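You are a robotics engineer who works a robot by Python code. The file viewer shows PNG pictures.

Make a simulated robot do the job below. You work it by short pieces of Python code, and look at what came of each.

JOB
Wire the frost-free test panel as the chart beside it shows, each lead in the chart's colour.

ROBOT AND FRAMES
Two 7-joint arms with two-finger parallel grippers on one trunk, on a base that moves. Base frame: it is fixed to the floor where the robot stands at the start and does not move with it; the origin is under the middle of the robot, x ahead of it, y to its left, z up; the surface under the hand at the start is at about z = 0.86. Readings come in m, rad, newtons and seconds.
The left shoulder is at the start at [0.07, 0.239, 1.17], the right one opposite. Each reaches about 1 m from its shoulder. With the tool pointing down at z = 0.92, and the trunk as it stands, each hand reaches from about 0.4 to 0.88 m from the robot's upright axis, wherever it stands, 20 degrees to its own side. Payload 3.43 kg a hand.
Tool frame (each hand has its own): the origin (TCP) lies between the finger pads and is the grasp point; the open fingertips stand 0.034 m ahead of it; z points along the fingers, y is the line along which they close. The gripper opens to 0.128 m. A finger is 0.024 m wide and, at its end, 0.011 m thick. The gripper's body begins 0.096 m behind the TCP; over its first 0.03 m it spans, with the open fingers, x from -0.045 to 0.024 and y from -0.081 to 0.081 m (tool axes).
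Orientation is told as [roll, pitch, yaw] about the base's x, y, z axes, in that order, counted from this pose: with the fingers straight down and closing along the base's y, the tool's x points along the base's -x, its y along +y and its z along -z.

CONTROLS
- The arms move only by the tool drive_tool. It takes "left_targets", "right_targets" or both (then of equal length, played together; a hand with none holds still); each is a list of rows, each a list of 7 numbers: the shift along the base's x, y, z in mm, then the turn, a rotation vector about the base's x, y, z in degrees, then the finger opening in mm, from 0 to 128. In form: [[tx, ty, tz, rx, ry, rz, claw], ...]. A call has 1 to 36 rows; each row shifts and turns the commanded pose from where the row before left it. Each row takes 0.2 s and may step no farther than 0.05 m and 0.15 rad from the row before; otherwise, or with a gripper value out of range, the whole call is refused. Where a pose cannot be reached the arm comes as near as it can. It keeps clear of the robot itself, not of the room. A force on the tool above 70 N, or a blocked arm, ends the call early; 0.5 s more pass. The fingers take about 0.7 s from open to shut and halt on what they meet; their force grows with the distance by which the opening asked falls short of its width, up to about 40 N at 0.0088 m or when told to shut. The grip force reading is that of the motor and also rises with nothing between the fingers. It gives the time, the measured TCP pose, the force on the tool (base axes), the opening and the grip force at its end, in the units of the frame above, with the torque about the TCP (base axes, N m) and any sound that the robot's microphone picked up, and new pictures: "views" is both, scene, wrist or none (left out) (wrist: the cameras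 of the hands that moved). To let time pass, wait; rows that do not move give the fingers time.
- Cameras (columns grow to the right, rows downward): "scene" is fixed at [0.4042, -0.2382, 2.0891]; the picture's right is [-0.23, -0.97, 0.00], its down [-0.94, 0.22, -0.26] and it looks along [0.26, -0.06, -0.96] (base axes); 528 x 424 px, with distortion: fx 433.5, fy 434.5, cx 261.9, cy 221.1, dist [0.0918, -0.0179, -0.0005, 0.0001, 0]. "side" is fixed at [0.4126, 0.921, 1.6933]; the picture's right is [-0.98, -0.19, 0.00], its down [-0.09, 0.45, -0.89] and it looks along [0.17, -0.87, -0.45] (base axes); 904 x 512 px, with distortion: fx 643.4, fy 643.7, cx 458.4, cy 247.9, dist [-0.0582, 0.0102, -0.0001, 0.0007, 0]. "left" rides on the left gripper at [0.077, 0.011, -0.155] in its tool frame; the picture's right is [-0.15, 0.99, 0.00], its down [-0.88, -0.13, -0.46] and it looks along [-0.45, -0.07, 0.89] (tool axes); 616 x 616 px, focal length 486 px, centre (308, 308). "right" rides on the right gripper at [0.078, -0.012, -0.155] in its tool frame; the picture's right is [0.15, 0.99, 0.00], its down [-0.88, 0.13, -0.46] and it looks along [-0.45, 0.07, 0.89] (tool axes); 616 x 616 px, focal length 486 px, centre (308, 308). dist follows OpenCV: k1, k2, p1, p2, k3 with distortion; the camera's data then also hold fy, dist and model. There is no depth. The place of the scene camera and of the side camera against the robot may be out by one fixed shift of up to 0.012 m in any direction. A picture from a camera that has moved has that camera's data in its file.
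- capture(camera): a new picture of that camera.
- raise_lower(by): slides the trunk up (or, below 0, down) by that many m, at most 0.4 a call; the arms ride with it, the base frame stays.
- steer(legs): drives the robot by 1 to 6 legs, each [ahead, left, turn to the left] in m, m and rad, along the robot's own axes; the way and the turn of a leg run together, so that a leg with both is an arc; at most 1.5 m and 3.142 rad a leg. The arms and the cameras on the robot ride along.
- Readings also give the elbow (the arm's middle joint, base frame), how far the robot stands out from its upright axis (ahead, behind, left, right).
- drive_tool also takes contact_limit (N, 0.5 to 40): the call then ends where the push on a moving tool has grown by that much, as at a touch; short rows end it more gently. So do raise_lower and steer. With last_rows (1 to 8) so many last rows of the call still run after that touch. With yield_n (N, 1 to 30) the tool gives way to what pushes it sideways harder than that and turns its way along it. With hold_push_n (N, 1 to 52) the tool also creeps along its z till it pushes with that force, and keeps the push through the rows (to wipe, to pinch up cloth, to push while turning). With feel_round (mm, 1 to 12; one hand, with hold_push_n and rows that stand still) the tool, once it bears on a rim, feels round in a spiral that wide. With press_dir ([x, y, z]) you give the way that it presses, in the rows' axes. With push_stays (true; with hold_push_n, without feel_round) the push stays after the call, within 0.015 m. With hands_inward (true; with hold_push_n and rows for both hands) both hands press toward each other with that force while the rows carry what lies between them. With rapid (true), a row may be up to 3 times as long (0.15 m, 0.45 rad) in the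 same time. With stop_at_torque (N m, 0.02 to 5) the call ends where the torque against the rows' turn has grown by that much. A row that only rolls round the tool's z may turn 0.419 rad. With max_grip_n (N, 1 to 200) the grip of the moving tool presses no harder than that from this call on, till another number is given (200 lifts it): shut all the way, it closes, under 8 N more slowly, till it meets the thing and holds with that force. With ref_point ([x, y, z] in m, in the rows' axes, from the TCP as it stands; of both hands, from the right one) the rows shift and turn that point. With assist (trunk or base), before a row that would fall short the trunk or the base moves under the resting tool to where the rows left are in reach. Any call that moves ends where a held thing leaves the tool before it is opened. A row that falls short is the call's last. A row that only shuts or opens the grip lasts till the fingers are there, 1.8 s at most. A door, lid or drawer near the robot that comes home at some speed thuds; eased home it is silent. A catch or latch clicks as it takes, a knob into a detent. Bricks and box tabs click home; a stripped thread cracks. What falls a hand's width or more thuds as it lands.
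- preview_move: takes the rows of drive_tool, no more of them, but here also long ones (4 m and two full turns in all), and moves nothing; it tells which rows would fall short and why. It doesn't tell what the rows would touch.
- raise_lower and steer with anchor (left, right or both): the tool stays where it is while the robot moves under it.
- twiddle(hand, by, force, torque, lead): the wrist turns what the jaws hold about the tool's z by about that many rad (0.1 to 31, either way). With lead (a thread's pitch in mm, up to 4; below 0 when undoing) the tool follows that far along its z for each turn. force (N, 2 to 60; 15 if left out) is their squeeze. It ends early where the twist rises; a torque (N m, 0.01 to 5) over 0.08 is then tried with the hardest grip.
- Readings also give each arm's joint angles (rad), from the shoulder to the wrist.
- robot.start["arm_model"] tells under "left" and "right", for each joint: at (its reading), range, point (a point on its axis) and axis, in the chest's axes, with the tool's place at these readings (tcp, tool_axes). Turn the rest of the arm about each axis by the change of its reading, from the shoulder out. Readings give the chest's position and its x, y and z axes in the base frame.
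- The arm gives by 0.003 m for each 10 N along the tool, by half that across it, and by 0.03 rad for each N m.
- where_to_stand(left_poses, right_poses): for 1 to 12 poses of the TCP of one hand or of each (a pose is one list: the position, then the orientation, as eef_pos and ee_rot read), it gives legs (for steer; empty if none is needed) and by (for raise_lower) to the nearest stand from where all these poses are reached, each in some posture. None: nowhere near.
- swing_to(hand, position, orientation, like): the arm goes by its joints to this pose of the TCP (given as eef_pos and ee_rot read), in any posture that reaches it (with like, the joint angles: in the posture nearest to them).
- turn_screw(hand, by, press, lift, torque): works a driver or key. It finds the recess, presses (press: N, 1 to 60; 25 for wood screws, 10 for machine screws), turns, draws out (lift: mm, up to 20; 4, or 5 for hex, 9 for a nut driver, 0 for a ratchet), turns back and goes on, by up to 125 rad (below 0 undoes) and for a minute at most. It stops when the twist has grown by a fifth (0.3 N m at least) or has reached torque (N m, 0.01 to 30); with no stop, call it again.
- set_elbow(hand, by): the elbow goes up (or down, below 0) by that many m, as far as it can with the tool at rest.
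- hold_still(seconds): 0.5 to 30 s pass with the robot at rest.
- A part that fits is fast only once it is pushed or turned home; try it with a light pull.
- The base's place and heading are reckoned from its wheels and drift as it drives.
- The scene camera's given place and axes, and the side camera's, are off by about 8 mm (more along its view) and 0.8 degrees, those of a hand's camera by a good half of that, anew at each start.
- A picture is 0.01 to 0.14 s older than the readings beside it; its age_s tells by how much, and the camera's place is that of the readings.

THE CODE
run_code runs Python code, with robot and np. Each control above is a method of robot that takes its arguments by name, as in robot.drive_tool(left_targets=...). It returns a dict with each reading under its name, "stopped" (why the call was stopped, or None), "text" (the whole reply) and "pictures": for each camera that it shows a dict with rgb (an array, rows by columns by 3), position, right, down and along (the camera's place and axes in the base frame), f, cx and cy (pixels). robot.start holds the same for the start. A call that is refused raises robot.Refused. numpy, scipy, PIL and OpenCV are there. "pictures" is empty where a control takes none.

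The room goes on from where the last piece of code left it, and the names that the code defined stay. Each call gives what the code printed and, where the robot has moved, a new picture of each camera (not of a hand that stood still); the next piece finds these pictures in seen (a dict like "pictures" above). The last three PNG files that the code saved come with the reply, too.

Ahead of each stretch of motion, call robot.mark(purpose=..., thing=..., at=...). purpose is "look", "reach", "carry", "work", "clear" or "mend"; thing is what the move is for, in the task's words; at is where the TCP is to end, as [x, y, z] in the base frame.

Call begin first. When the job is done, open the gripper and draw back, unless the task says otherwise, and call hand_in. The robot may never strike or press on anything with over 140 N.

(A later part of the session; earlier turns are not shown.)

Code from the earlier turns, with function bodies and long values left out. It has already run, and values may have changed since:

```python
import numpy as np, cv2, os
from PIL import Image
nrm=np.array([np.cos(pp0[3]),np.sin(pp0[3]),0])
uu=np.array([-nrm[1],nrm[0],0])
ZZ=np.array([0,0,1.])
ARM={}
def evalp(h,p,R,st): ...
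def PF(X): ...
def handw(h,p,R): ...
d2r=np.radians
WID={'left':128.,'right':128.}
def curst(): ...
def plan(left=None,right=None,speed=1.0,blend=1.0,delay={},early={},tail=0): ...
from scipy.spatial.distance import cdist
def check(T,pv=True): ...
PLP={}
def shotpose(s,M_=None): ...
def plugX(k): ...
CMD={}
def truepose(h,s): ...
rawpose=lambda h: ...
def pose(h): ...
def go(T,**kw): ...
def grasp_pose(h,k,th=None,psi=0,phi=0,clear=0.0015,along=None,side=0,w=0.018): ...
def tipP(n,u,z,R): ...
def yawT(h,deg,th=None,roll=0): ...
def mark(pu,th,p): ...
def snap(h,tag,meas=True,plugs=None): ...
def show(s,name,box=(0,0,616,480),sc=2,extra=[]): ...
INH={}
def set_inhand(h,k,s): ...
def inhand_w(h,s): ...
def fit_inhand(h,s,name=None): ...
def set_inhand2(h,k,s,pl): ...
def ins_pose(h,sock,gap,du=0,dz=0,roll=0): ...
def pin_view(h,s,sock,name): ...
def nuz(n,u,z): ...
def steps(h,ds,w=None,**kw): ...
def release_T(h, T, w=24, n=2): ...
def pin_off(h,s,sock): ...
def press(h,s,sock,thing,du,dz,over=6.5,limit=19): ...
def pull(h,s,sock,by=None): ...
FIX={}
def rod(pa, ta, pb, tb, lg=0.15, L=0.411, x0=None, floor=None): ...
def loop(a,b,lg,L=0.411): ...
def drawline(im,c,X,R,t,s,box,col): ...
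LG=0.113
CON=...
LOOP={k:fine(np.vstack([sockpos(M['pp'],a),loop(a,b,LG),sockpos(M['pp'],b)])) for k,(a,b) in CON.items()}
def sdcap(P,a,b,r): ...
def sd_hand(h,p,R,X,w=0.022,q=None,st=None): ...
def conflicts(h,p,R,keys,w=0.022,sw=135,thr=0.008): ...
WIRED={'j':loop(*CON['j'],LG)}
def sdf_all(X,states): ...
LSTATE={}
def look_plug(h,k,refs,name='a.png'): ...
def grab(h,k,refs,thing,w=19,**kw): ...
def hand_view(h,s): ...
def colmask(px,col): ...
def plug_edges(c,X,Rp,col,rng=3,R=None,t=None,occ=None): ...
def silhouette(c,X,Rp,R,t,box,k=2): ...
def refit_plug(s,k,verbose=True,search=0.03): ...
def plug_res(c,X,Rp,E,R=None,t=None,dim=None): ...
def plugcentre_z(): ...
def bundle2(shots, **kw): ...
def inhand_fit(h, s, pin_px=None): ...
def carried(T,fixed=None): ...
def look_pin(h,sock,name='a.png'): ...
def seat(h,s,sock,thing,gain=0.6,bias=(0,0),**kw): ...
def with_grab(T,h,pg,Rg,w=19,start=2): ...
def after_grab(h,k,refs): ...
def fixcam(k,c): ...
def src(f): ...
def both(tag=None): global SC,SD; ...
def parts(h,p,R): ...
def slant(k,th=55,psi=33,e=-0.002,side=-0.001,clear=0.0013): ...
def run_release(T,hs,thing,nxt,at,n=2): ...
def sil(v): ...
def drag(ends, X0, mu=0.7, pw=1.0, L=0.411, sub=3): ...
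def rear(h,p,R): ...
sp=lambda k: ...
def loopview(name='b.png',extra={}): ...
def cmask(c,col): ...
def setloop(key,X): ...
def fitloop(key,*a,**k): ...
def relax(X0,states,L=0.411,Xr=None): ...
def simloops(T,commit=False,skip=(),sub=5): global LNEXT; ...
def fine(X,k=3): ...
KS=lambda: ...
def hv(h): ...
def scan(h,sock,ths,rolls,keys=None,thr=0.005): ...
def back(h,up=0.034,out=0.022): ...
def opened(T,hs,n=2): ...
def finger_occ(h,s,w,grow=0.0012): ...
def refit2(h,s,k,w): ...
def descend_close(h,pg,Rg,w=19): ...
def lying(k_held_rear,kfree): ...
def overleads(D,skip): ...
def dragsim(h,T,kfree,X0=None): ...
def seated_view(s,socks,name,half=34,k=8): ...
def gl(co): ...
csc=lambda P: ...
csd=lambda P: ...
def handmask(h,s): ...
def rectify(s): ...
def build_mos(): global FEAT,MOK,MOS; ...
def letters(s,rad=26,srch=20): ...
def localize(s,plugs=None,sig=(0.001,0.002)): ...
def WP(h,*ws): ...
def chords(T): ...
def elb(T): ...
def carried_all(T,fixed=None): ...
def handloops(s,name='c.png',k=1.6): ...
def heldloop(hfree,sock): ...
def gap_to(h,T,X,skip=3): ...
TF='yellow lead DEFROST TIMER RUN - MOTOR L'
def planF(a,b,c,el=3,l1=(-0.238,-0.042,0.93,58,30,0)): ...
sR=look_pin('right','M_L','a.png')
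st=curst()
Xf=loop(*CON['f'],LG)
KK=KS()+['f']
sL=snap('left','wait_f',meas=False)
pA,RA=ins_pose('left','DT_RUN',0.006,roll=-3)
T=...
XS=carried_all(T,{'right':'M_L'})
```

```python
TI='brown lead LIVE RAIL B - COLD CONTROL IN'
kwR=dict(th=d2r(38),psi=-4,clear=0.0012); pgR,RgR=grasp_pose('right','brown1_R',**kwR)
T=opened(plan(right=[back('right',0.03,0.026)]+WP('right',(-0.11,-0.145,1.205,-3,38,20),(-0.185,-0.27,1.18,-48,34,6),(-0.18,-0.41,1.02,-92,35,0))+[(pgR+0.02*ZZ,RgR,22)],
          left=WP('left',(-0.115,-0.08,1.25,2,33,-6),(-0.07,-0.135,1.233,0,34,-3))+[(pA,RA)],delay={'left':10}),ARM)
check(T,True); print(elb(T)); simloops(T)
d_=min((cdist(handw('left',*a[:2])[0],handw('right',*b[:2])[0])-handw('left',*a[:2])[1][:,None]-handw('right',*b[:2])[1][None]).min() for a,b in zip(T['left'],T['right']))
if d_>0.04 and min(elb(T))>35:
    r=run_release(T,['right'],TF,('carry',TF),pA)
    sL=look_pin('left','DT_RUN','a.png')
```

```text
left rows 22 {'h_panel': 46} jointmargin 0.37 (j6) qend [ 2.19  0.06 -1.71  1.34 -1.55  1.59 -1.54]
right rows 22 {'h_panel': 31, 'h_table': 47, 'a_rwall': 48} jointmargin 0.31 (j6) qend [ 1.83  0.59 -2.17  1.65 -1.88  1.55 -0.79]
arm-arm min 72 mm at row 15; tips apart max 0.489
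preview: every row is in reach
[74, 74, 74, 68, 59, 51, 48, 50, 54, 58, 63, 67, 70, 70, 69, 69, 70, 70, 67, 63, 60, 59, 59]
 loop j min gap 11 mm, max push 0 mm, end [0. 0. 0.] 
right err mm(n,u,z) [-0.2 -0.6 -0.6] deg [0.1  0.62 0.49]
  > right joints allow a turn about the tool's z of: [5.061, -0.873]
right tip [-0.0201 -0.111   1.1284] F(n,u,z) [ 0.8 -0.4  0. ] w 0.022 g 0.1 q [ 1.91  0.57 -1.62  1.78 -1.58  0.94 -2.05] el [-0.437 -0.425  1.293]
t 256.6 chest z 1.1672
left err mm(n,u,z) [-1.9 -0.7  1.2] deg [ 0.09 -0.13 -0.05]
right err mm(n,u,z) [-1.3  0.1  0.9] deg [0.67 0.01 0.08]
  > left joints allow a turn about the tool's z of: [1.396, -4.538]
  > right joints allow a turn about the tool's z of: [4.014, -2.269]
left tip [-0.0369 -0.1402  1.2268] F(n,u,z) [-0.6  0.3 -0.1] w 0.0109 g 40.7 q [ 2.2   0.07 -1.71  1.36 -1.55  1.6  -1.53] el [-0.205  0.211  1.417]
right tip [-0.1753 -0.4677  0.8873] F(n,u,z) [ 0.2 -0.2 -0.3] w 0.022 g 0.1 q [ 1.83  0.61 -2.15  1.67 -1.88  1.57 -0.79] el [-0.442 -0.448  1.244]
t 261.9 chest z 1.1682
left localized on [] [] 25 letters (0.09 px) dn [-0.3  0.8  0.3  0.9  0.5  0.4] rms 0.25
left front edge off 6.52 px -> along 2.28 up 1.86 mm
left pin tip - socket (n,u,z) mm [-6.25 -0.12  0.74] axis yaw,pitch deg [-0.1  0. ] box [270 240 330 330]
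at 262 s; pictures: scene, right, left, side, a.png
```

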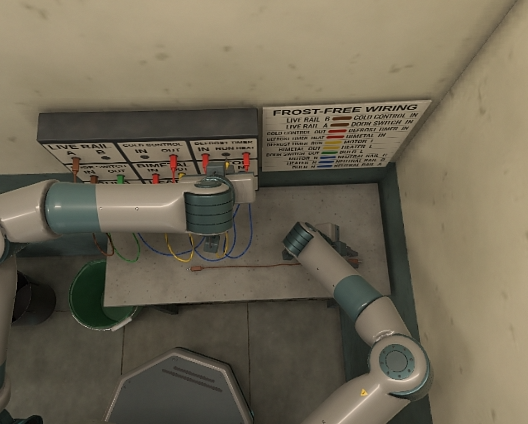

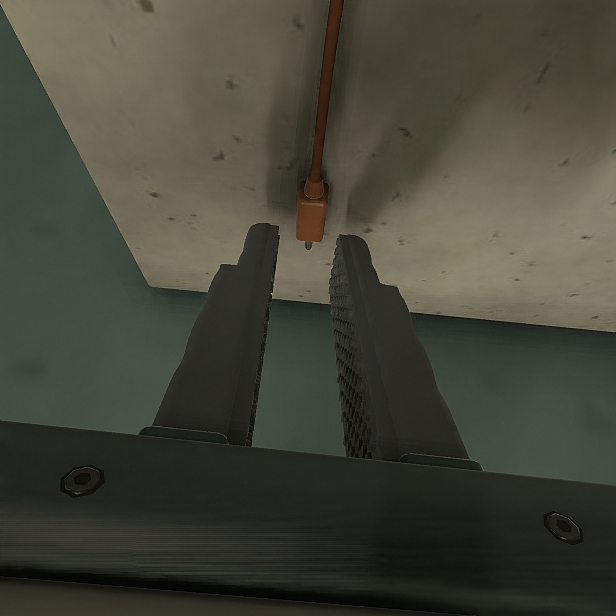

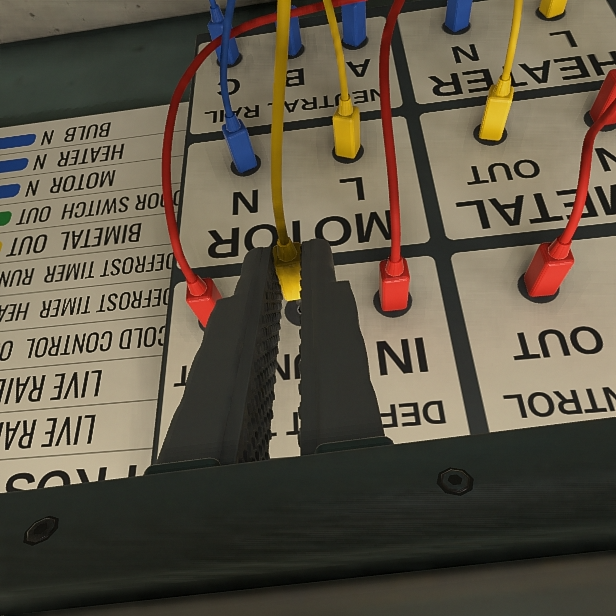

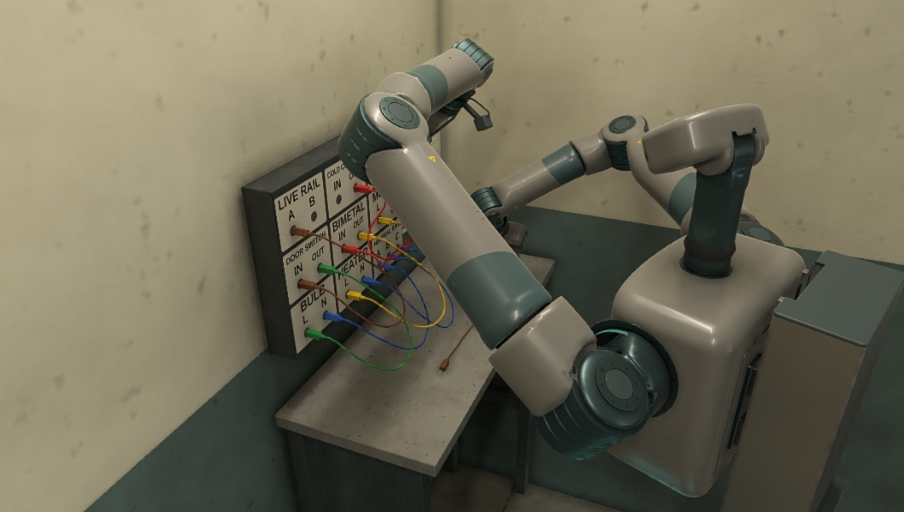

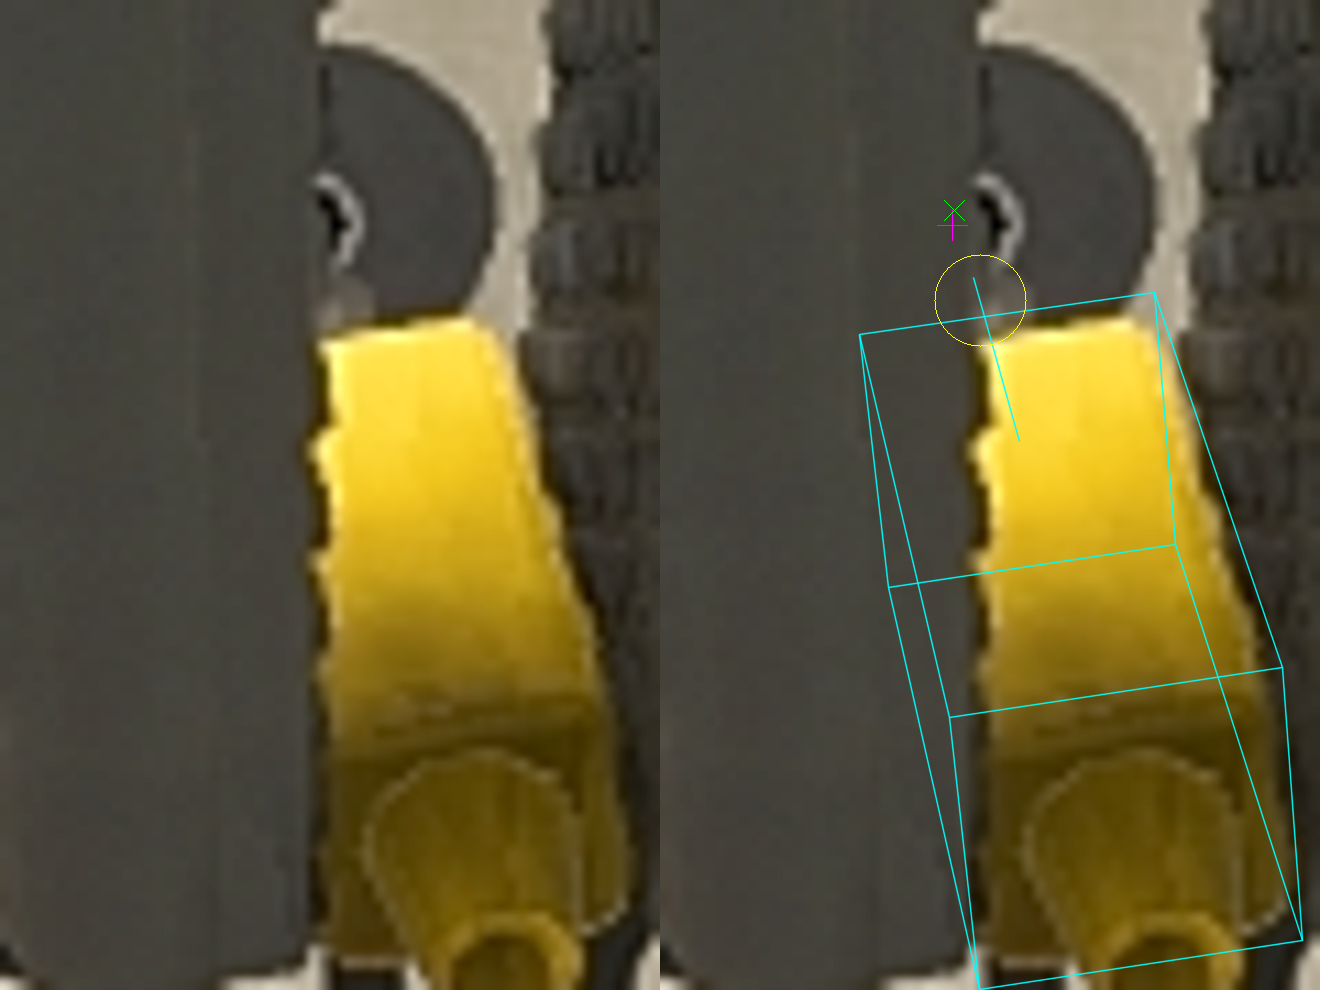

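```python
s3=seat('left',sL,'DT_RUN',TF,gain=0.75,bias=(0.1,0.0))
both()
```

```text
left err mm(n,u,z) [-6.7 -0.2  1.4] deg [0.28 0.52 0.03]
  > left joints allow a turn about the tool's z of: [1.396, -4.538]
  > heard: snap
left tip [-0.0108 -0.1401  1.2269] F(n,u,z) [-10.1   0.6  -1.4] w 0.0109 g 40.2 q [ 2.18  0.06 -1.71  1.29 -1.56  1.59 -1.59] el [-0.2    0.208  1.409]
t 264.5 chest z 1.1686
left localized on [] [] 23 letters (0.10 px) dn [-0.3  0.5 -0.1 -2.1  1.7  0.5] rms 0.30
depth [13.4   0.2   0.43]
left err mm(n,u,z) [ 0.  -0.1  1. ] deg [-0.06 -0.06  0.1 ]
  > left joints allow a turn about the tool's z of: [1.396, -4.538]
left tip [-0.0179 -0.1401  1.2269] F(n,u,z) [ 1.7 -0.7 -0.4] w 0.0109 g 39.9 q [ 2.18  0.07 -1.71  1.31 -1.56  1.59 -1.57] el [-0.2    0.212  1.412]
t 265.4 chest z 1.1687
left localized on [] [] 25 letters (0.10 px) dn [-0.6 -0.6  1.2 -0.6  2.3  0.1] rms 0.33
depth after pull [13.31  0.23  0.52]
at 265 s; pictures: scene, left, side
```

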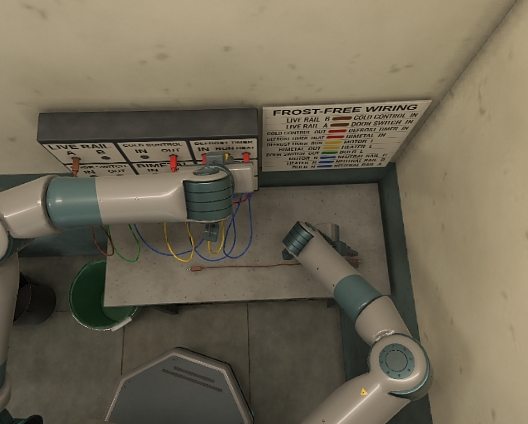

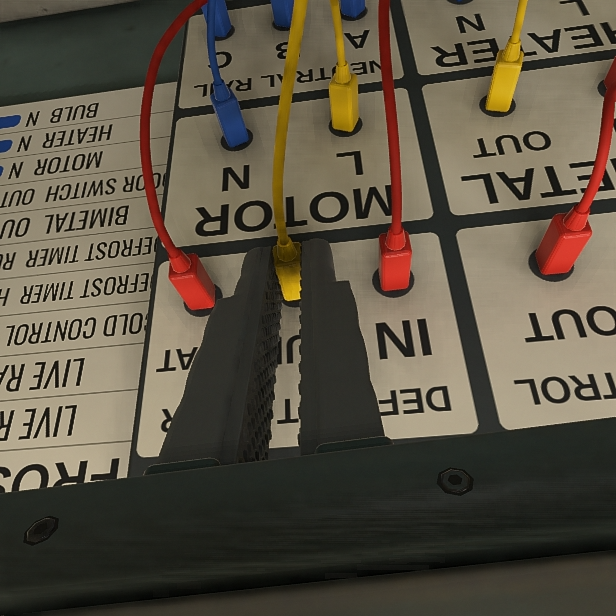

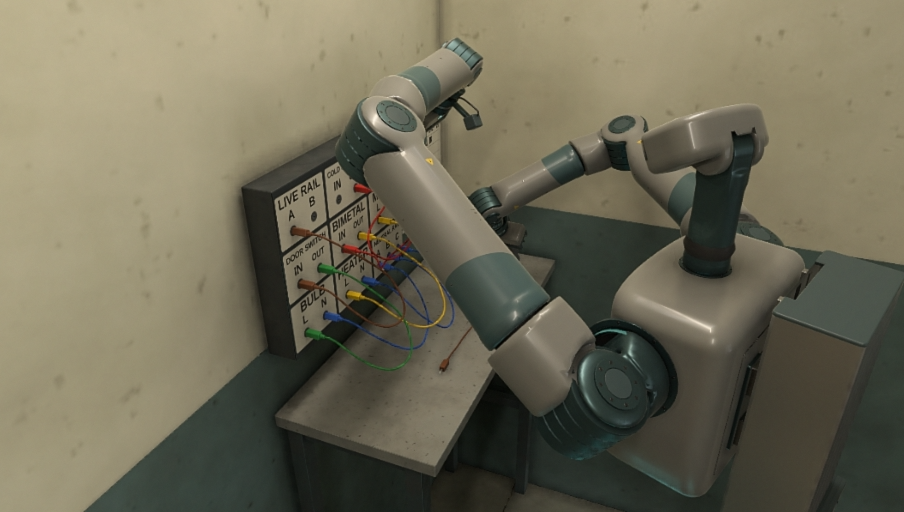

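```python
setloop('f',loop(*CON['f'],LG)); LSTATE.clear()
V=[(SC,*FIX['scene']),(SD,*FIX['side']),(s3['c'],*shotpose(s3))]
fitloop('f',V,[],0.015); print(np.round(PF(WIRED['f'])[::2],3).tolist())
hR=look_plug('right','brown1_R',['brown1_R'],'a.png')
loopview('b.png')
```

```text
f moved up to 30 mm; out to n -0.195, low z 1.089, u -0.140..-0.110
[[-0.028, -0.11, 1.126], [-0.067, -0.113, 1.115], [-0.104, -0.112, 1.098], [-0.144, -0.113, 1.089], [-0.181, -0.12, 1.104], [-0.195, -0.126, 1.141], [-0.179, -0.127, 1.178], [-0.147, -0.124, 1.203], [-0.108, -0.126, 1.217], [-0.069, -0.136, 1.224], [-0.028, -0.14, 1.226]]
right localized on [] ['brown1_R'] 0 letters (0.00 px) dn [-0.2  0.1  0.5 -0.3  0.2 -0.1] rms 0.19
brown1_R moved n,u mm [-0. -0.] yaw to table -0.5 pts 60 rms 0.28 at [-0.1753 -0.4678]
at 265 s; pictures: a.png, b.png
```

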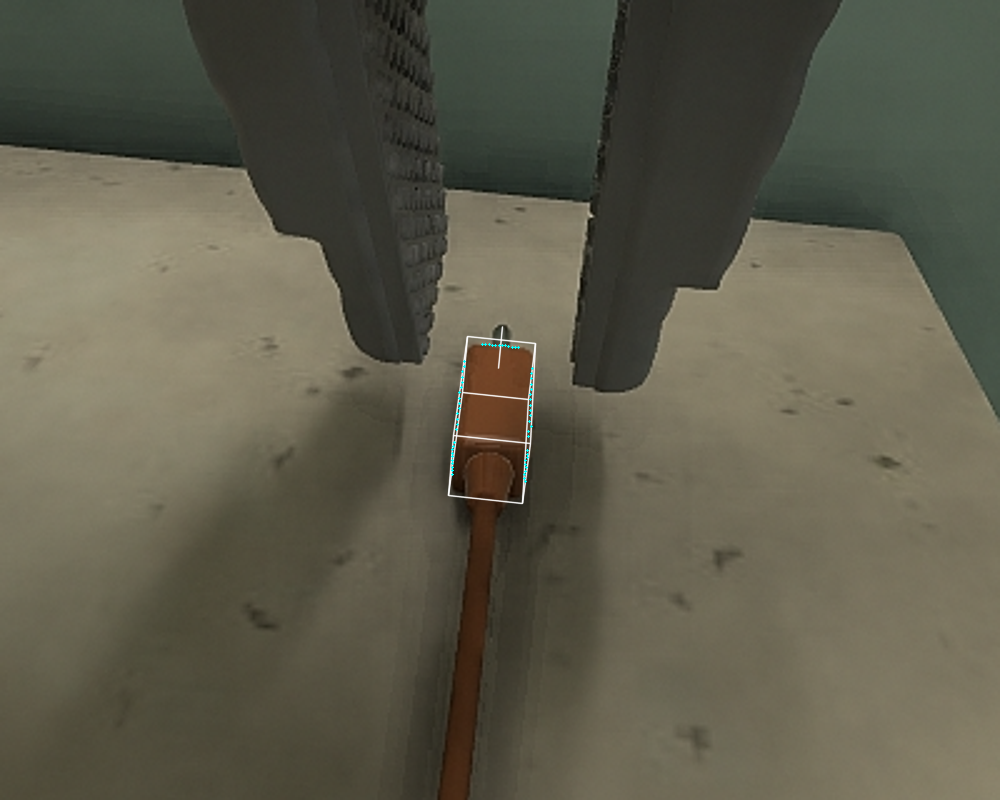

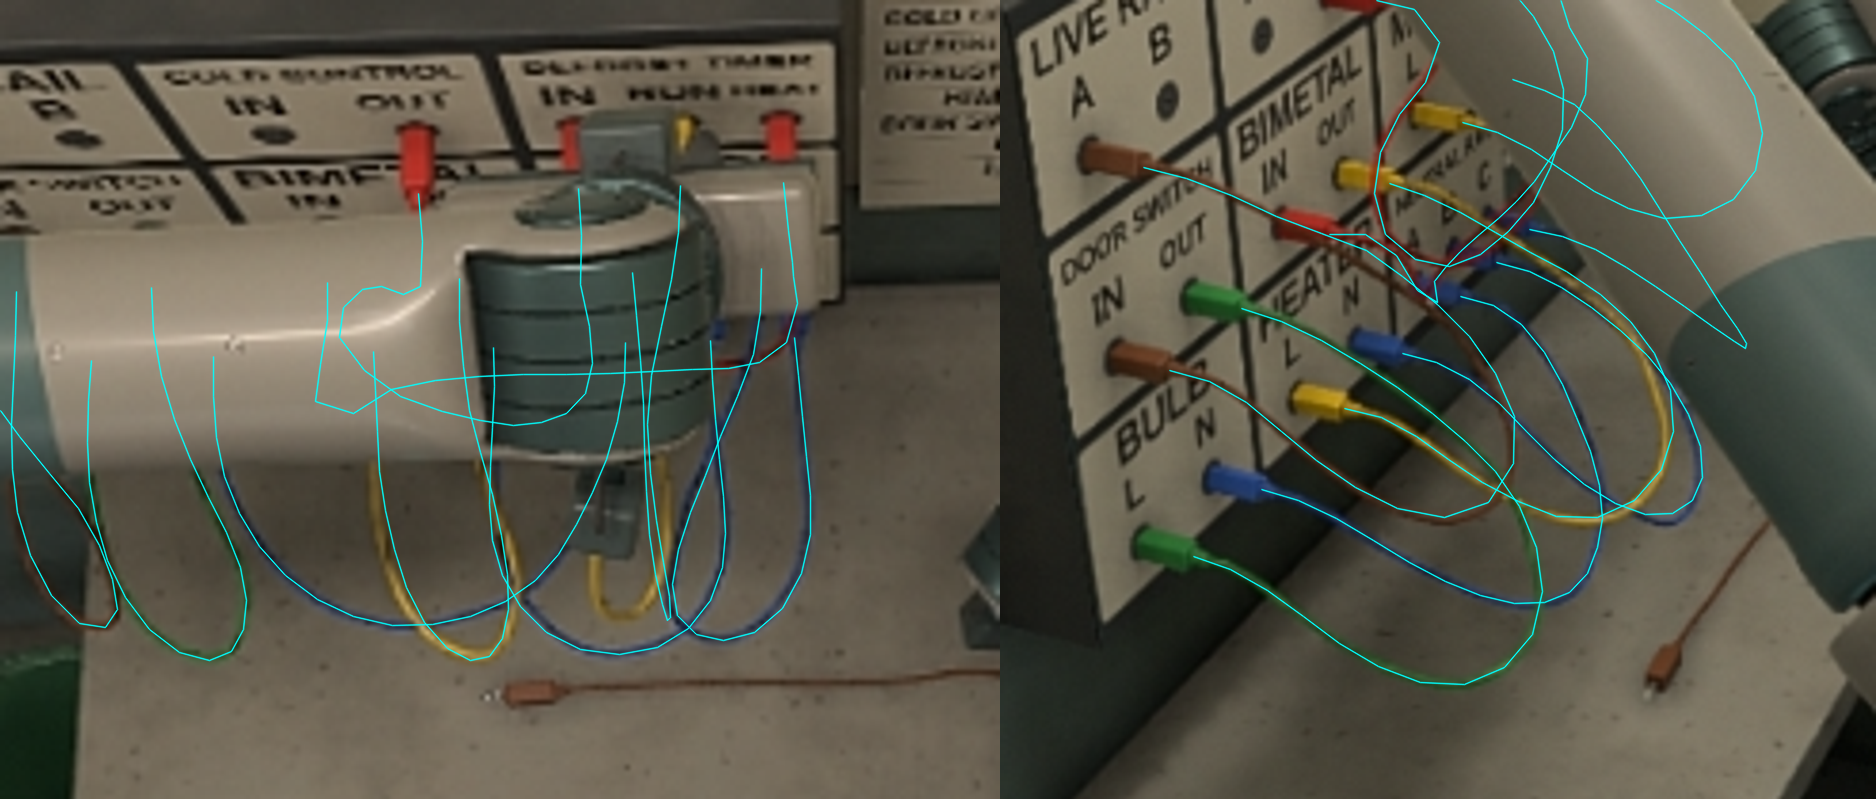

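```python
st=curst()
fitloop('f',[],[(SC,*FIX['scene'],csc([(596,560),(598,595),(620,617),(645,607),(662,570),(668,520),(664,470)]))],0.01); print(np.round(PF(WIRED['f'])[::2],3).tolist())
kwR=dict(th=d2r(38),psi=-4,clear=0.0012); pgR,RgR=grasp_pose('right','brown1_R',**kwR)
sv=(CMD['right'],PLP['brown1_L'].copy())
for wp in [[(-0.255,-0.455,0.90,-102,32,0)],[(-0.29,-0.445,0.90,-106,28,0)],[(-0.29,-0.425,0.92,-104,26,0)],[(-0.33,-0.43,0.91,-108,26,0)]]:
    CMD['right']=(pgR,RgR); PLP['brown1_L']=sv[1].copy()
    T=plan(right=WP('right',*wp),speed=0.5); print(wp)
    D,pl_=dragsim('right',T,'brown1_L'); PLP['brown1_L']=pl_; hr=handw('right',*T['right'][-1][:2])
    for th in (36,44):
        for psi in (20,28):
            pg,Rg=grasp_pose('left','brown1_L',th=d2r(th),psi=psi,clear=0.0015); hl=handw('left',pg,Rg)
            print('   L',th,psi,'yaw',round(np.degrees(np.arctan2(Rg[:,2]@uu,Rg[:,2]@nrm))),np.round(evalp('left',pg,Rg,st)[0],2),'hands',int(1000*(cdist(hl[0],hr[0])-hl[1][:,None]-hr[1][None]).min()),conflicts('left',pg,Rg,KS(),0.03,thr=0.015),'| hover',conflicts('left',pg+0.02*ZZ,Rg,KS(),0.03,thr=0.015))
CMD['right'],PLP['brown1_L']=sv[0],sv[1].copy()
```

```text
f moved up to 27 mm; out to n -0.194, low z 1.094, u -0.140..-0.089
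[[-0.028, -0.11, 1.126], [-0.068, -0.107, 1.117], [-0.104, -0.096, 1.101], [-0.144, -0.089, 1.094], [-0.181, -0.094, 1.108], [-0.194, -0.112, 1.142], [-0.179, -0.127, 1.177], [-0.147, -0.13, 1.202], [-0.109, -0.131, 1.216], [-0.069, -0.138, 1.224], [-0.028, -0.14, 1.226]]
[(-0.255, -0.455, 0.9, -102, 32, 0)]
 free plug [-0.177 -0.034  0.865] yaw 1 {} [[-0.253, -0.447, 0.898], [-0.233, -0.368, 0.887], [-0.21, -0.291, 0.869], [-0.19, -0.212, 0.861], [-0.179, -0.131, 0.861], [-0.177, -0.048, 0.865]]
   L 36 20 yaw 71 0.27 hands 21 b:fing-7 c:body-14 f:arm-12 | hover b:fing-8 c:body-23 f:arm-9
   L 36 28 yaw 63 0.27 hands 28 b:fing-1 c:body-14 f:arm4 | hover b:fing-4 c:body-16 f:arm7
   L 44 20 yaw 71 0.18 hands -14 b:fing-1 c:body-15 f:arm-4 | hover b:fing-6 c:body-22 f:arm-2
   L 44 28 yaw 63 0.2 hands 0 b:fing3 c:body-6 f:arm13 | hover b:fing-3 c:body-11
[(-0.29, -0.445, 0.9, -106, 28, 0)]
 free plug [-0.177 -0.033  0.865] yaw -2 {} [[-0.288, -0.437, 0.898], [-0.261, -0.36, 0.89], [-0.231, -0.286, 0.87], [-0.203, -0.209, 0.861], [-0.184, -0.129, 0.861], [-0.177, -0.047, 0.865]]
   L 36 20 yaw 68 0.27 hands 21 b:fing-5 c:body-14 f:arm-6 | hover b:fing-7 c:body-23 f:arm-3
   L 36 28 yaw 60 0.28 hands 26 b:fing0 c:body-9 f:arm7 | hover b:fing-4 c:body-13 f:arm9
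   L 44 20 yaw 68 0.18 hands -12 b:fing-1 c:body-13 f:arm1 | hover b:fing-6 c:body-18 f:arm3
   L 44 28 yaw 60 0.2 hands -2 b:fing4 c:body-2 | hover b:fing-1 c:body-7
[(-0.29, -0.425, 0.92, -104, 26, 0)]
 free plug [-0.178 -0.026  0.865] yaw 6 {} [[-0.288, -0.417, 0.919], [-0.259, -0.342, 0.907], [-0.221, -0.275, 0.878], [-0.187, -0.202, 0.862], [-0.172, -0.122, 0.861], [-0.176, -0.04, 0.865]]
   L 36 20 yaw 76 0.29 hands 6 b:fing-9 c:body-7 f:arm-23 | hover b:fing-9 c:body-17 f:arm-21
   L 36 28 yaw 68 0.29 hands 7 b:fing-3 c:body-10 f:arm-6 | hover b:fing-6 c:body-19 f:arm-4
   L 44 20 yaw 76 0.2 hands -16 b:fing-6 c:body-7 f:arm-16 | hover b:fing-9 c:body-21 f:arm-17
   L 44 28 yaw 68 0.19 hands -16 b:fing-1 c:body-10 f:arm0 | hover b:fing-4 c:body-18 f:arm1
[(-0.33, -0.43, 0.91, -108, 26, 0)]
 free plug [-0.175 -0.032  0.865] yaw -12 {} [[-0.327, -0.422, 0.909], [-0.297, -0.347, 0.899], [-0.263, -0.275, 0.876], [-0.228, -0.202, 0.863], [-0.199, -0.125, 0.861], [-0.178, -0.046, 0.865]]
   L 36 20 yaw 58 0.28 hands 23 b:fing0 c:body-9 f:arm10 | hover b:fing-4 c:body-11 f:arm11
   L 36 28 yaw 50 0.31 hands 30 b:fing4 c:body2 | hover b:fing0 c:body0
   L 44 20 yaw 58 0.2 hands -4 b:fing4 c:body0 | hover b:fing-1 c:body-7
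   L 44 28 yaw 50 0.21 hands 6 b:fing10 c:body9 | hover b:fing3 c:body5
at 265 s; pictures: none, as the robot has not moved
```

```python
st=curst(); WID['left']=21
for th,psi in ((40,35),(44,35),(47,35)):
    kwL=dict(th=d2r(th),psi=psi,clear=0.0016); pgL,RgL=grasp_pose('left','brown1_L',**kwL)
    hov=pgL+0.02*ZZ-0.008*nrm
    T=opened(plan(left=[back('left',0.034,0.022)]+WP('left',(-0.14,-0.10,1.285,8,32,-3),(-0.255,-0.02,1.19,28,28,0),(-0.265,0.0,1.02,50,32,0),(-0.235,-0.018,0.915,57,th-3,0))+[(hov,RgL,35)]),['left'])
    print(th,psi,conflicts('left',pgL,RgL,KS(),0.035,thr=0.015)); check(T,False); simloops(T)
    check({'left':[(pgL,RgL,35)]*2},False)
```

```text
40 35 b:fing2 c:body-2
left rows 19 {'h_panel': 28, 'h_table': 47} jointmargin 0.19 (j2) qend [ 1.92 -0.21 -2.18  1.64 -1.29  1.6  -0.13]
arm-arm min 62 mm at row 19; tips apart max 0.537
 loop b min gap 4 mm, max push 0 mm, end [0. 0. 0.] 
 loop c min gap 0 mm, max push 2 mm, end [ 1. -2. -2.] 19:l.body/0
left rows 1 {'h_table': 27} jointmargin 0.25 (j6) qend [ 1.76 -0.14 -2.06  1.61 -1.45  1.75 -0.1 ]
arm-arm min 59 mm at row 0; tips apart max 0.436
44 35 b:fing4 c:body0
left rows 19 {'h_panel': 28, 'h_table': 45} jointmargin 0.16 (j2) qend [ 1.88 -0.23 -2.16  1.6  -1.32  1.69 -0.12]
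arm-arm min 60 mm at row 19; tips apart max 0.537
 loop b min gap 5 mm, max push 0 mm, end [0. 0. 0.] 
 loop c min gap 2 mm, max push 0 mm, end [-0. -0.  0.] 19:l.body/0
left rows 1 {'h_table': 25} jointmargin 0.21 (j6) qend [ 1.76 -0.18 -2.09  1.58 -1.44  1.79 -0.1 ]
arm-arm min 58 mm at row 0; tips apart max 0.437
47 35 b:fing6 c:body4
left rows 19 {'h_panel': 28, 'h_table': 44} jointmargin 0.14 (j2) qend [ 1.84 -0.24 -2.15  1.58 -1.35  1.76 -0.11]
arm-arm min 60 mm at row 19; tips apart max 0.537
 loop b min gap 6 mm, max push 0 mm, end [0. 0. 0.] 
 loop c min gap 4 mm, max push 0 mm, end [0. 0. 0.] 
left rows 1 {'h_table': 24} jointmargin 0.18 (j2) qend [ 1.76 -0.22 -2.12  1.55 -1.43  1.81 -0.11]
arm-arm min 58 mm at row 0; tips apart max 0.437
at 265 s; pictures: none, as the robot has not moved
```

```python
kwL=dict(th=d2r(45),psi=34,clear=0.0016); pgL,RgL=grasp_pose('left','brown1_L',**kwL)
hov=pgL+0.02*ZZ-0.008*nrm
T=opened(plan(left=[back('left',0.034,0.022)]+WP('left',(-0.14,-0.10,1.285,8,32,-3),(-0.255,-0.02,1.19,28,28,0),(-0.265,0.0,1.02,50,32,0),(-0.235,-0.018,0.915,57,42,0))+[(hov,RgL,35)],speed=0.9),['left'])
# keep the fingers at 21 until they are past the red plugs
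T['left']=[(p,R,21 if i<7 else w) for i,(p,R,w) in enumerate(T['left'])]
print([round(x[2]) for x in T['left']]); check(T,True)
r=run_release(T,['left'],TF,('reach',TI),pgL)
hL=look_plug('left','brown1_L',['brown1_L'],'a.png')
both(); V=[(SC,*FIX['scene']),(SD,*FIX['side'])]; fitloop('f',V,[],0.008); loopview('b.png')
```

```text
[21, 21, 21, 21, 21, 21, 21, 21, 21, 21, 21, 21, 21, 21, 21, 21, 21, 22, 27, 33, 35]
left rows 20 {'h_panel': 28, 'h_table': 45} jointmargin 0.16 (j2) qend [ 1.86 -0.24 -2.16  1.59 -1.32  1.72 -0.11]
arm-arm min 56 mm at row 20; tips apart max 0.537
preview: every row is in reach
left err mm(n,u,z) [ 0.1 -0.7  0.9] deg [0.09 0.09 0.01]
  > left joints allow a turn about the tool's z of: [1.396, -4.538]
left tip [-0.0191 -0.1399  1.2272] F(n,u,z) [0.2 0.5 0.7] w 0.021 g 0.1 q [ 2.18  0.07 -1.71  1.31 -1.56  1.59 -1.57] el [-0.204  0.209  1.41 ]
t 266.4 chest z 1.1686
left err mm(n,u,z) [-0.8 -0.9 -0. ] deg [0.29 0.01 0.39]
  > left joints allow a turn about the tool's z of: [2.793, -1.92]
left tip [-0.1854 -0.0254  0.8888] F(n,u,z) [ 0.5 -0.4  0. ] w 0.0348 g 0.1 q [ 1.9  -0.26 -2.2   1.59 -1.28  1.67 -0.11] el [-0.21   0.076  1.285]
t 270.8 chest z 1.1698
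left localized on [] ['brown1_L'] 0 letters (0.00 px) dn [ 0.  -0.8  0.3 -0.1 -0.2 -0.2] rms 0.40
brown1_L moved n,u mm [-0.1 -0.1] yaw to table 2.1 pts 56 rms 0.32 at [-0.1774 -0.0263]
f moved up to 11 mm; out to n -0.196, low z 1.098, u -0.140..-0.093
at 271 s; pictures: scene, left, side, a.png, b.png
```

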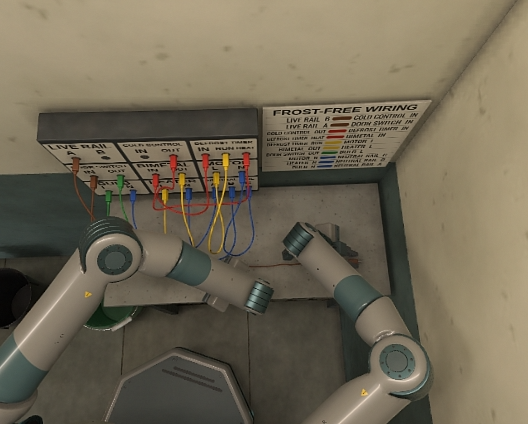

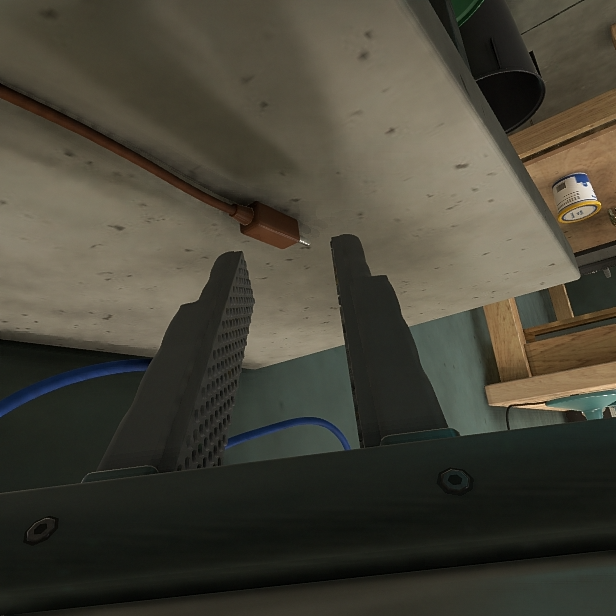

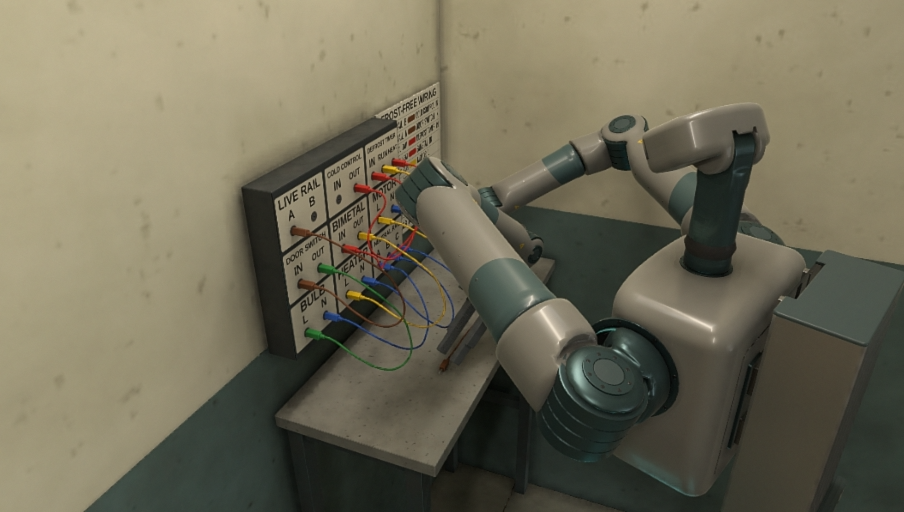

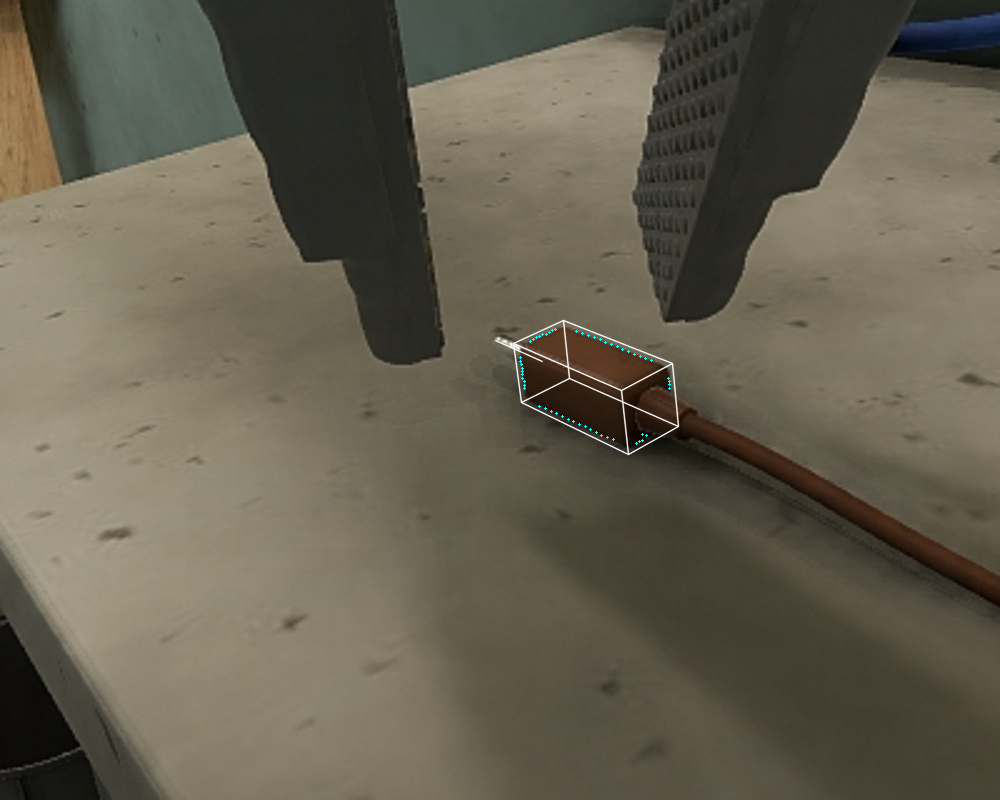

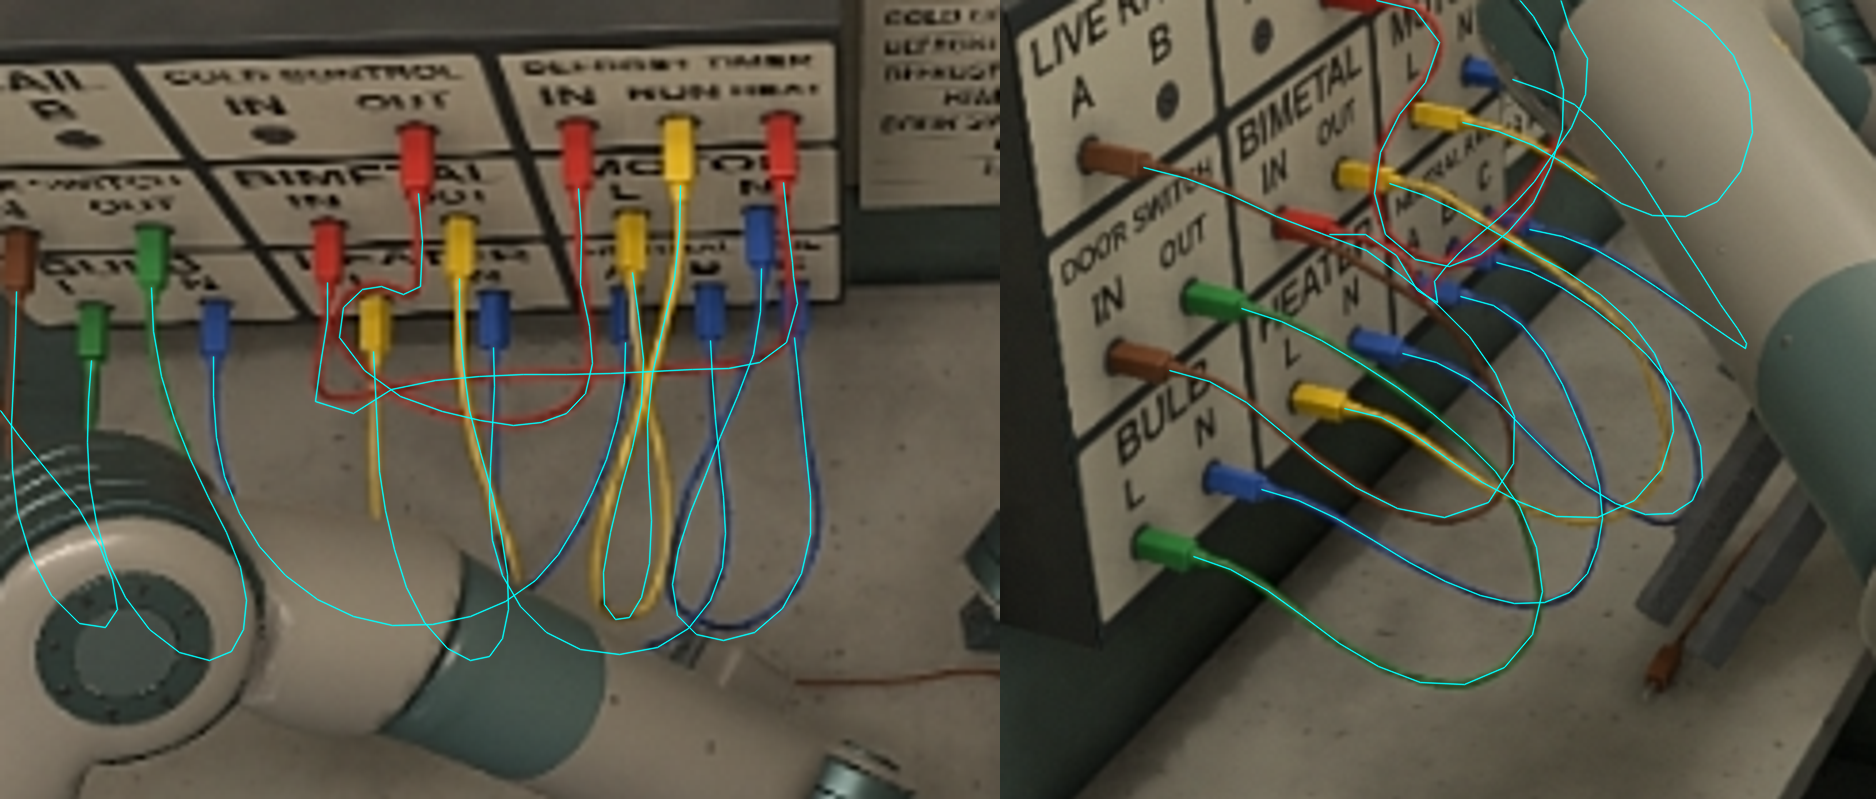

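```python
kwL=dict(th=d2r(45),psi=33,clear=0.002,along=0.002)
gL=grab('left','brown1_L',[],TI,w=34,**kwL); inhand_fit('left',gL)
Image.fromarray(hand_view('left',gL)).save('a.png')
hR2=snap('right','h2_brown1_R',meas=False); hR2['dn']=hR['dn'].copy(); hR2['pe']={}; old=PLP['brown1_R'].copy(); refit2('right',hR2,'brown1_R',0.022); show(hR2,'c.png',(228,110,408,300),5)
```

```text
clear {'panel': 164, 'wall': 214, 'rwall': 320, 'table': 25}
left err mm(n,u,z) [-0.5 -0.  -0.2] deg [ 0.08  0.2  -0.13]
  > left joints allow a turn about the tool's z of: [2.793, -2.618]
left tip [-0.1775 -0.0243  0.8692] F(n,u,z) [ 0.3 -0.6  0.8] w 0.0107 g 40.3 q [ 1.85 -0.24 -2.2   1.58 -1.33  1.68 -0.11] el [-0.202  0.078  1.264]
t 272.5 chest z 1.1679
left localized on [] [] 0 letters (0.00 px) dn [0. 0. 0. 0. 0. 0.] rms 0.00
in hand left [0.005  0.     0.0352] 45.04167279454839
left front edge off 4.95 px -> along 1.37 up 1.70 mm
brown1_R refit n,u mm [-0.1  6.6] yaw -2.1 pts 40 rms 0.68 at [-0.1754 -0.4613]
at 273 s; pictures: scene, left, side, a.png, c.png
```

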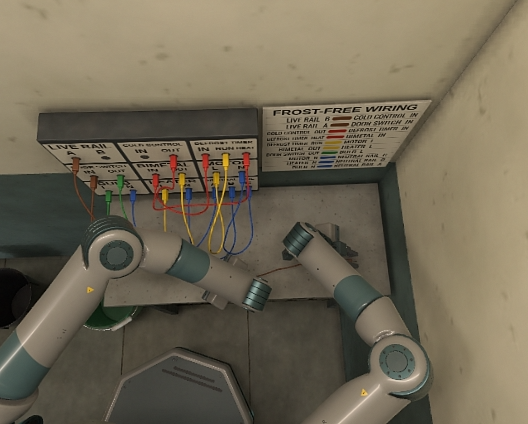

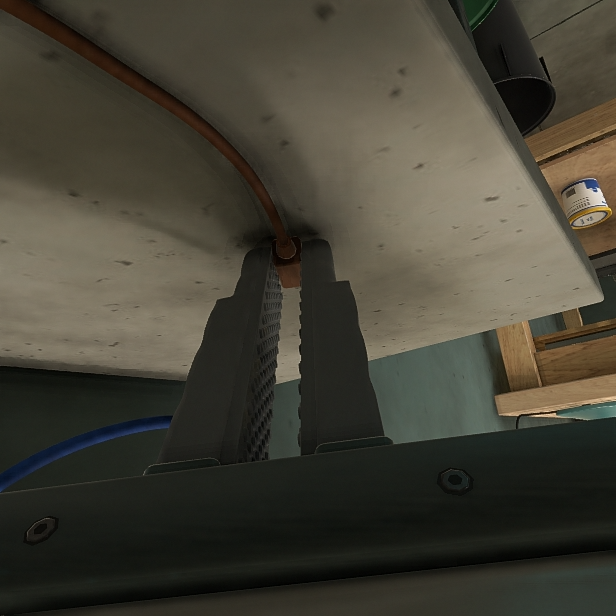

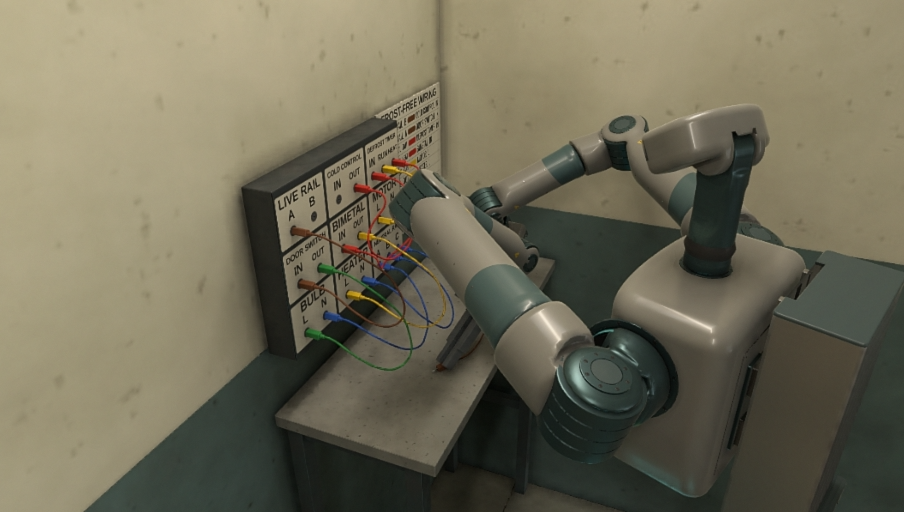

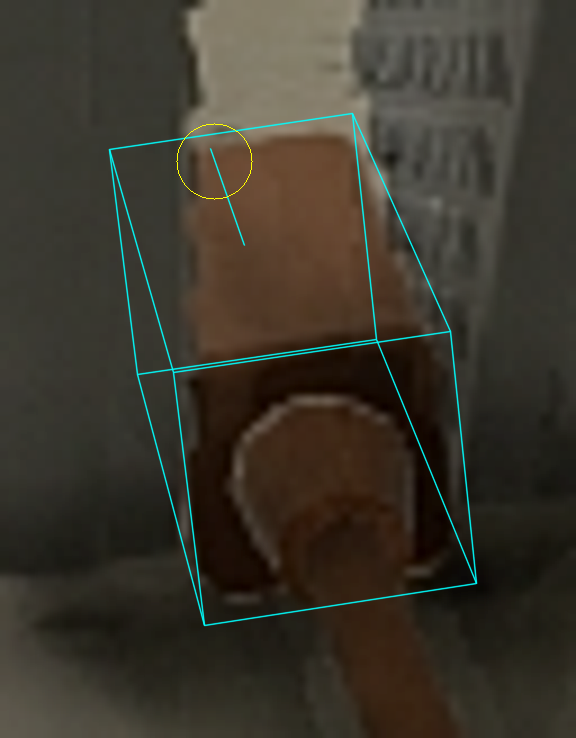

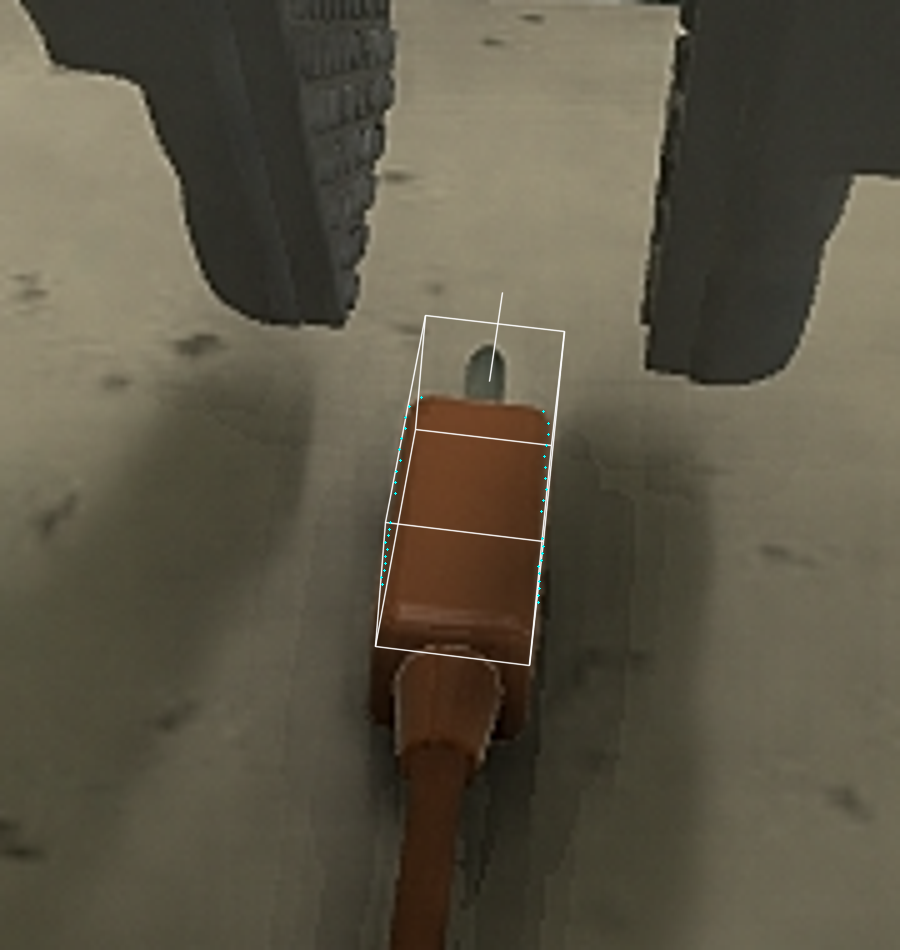

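```python
I=INH['left']; I['X0']=I['X0']+0.0022*I['R'][:,0]; inhand_fit('left',gL)
PLP['brown1_R'][:2]+=0.0095*uu[:2]; refit2('right',hR2,'brown1_R',0.022); refit2('right',hR2,'brown1_R',0.022); show(hR2,'c.png',(228,110,408,300),5)
kwR=dict(th=d2r(38),psi=-3,clear=0.0012); pgR,RgR=grasp_pose('right','brown1_R',**kwR)
T=plan(right=[(pgR,RgR,20)],speed=0.3); check(T,False); print(elb(T))
```

```text
left front edge off 3.06 px -> along 0.85 up 1.06 mm
brown1_R refit n,u mm [0.2 0.2] yaw -2.2 pts 62 rms 0.64 at [-0.1752 -0.4515]
brown1_R refit n,u mm [-0.  0.] yaw -2.3 pts 62 rms 0.63 at [-0.1752 -0.4515]
right rows 4 {'h_table': 27, 'a_rwall': 57} jointmargin 0.41 (j3) qend [ 1.78  0.57 -2.16  1.64 -1.89  1.57 -0.73]
arm-arm min 44 mm at row 4; tips apart max 0.440
[56, 58, 61, 64, 65]
at 273 s; pictures: c.png
```

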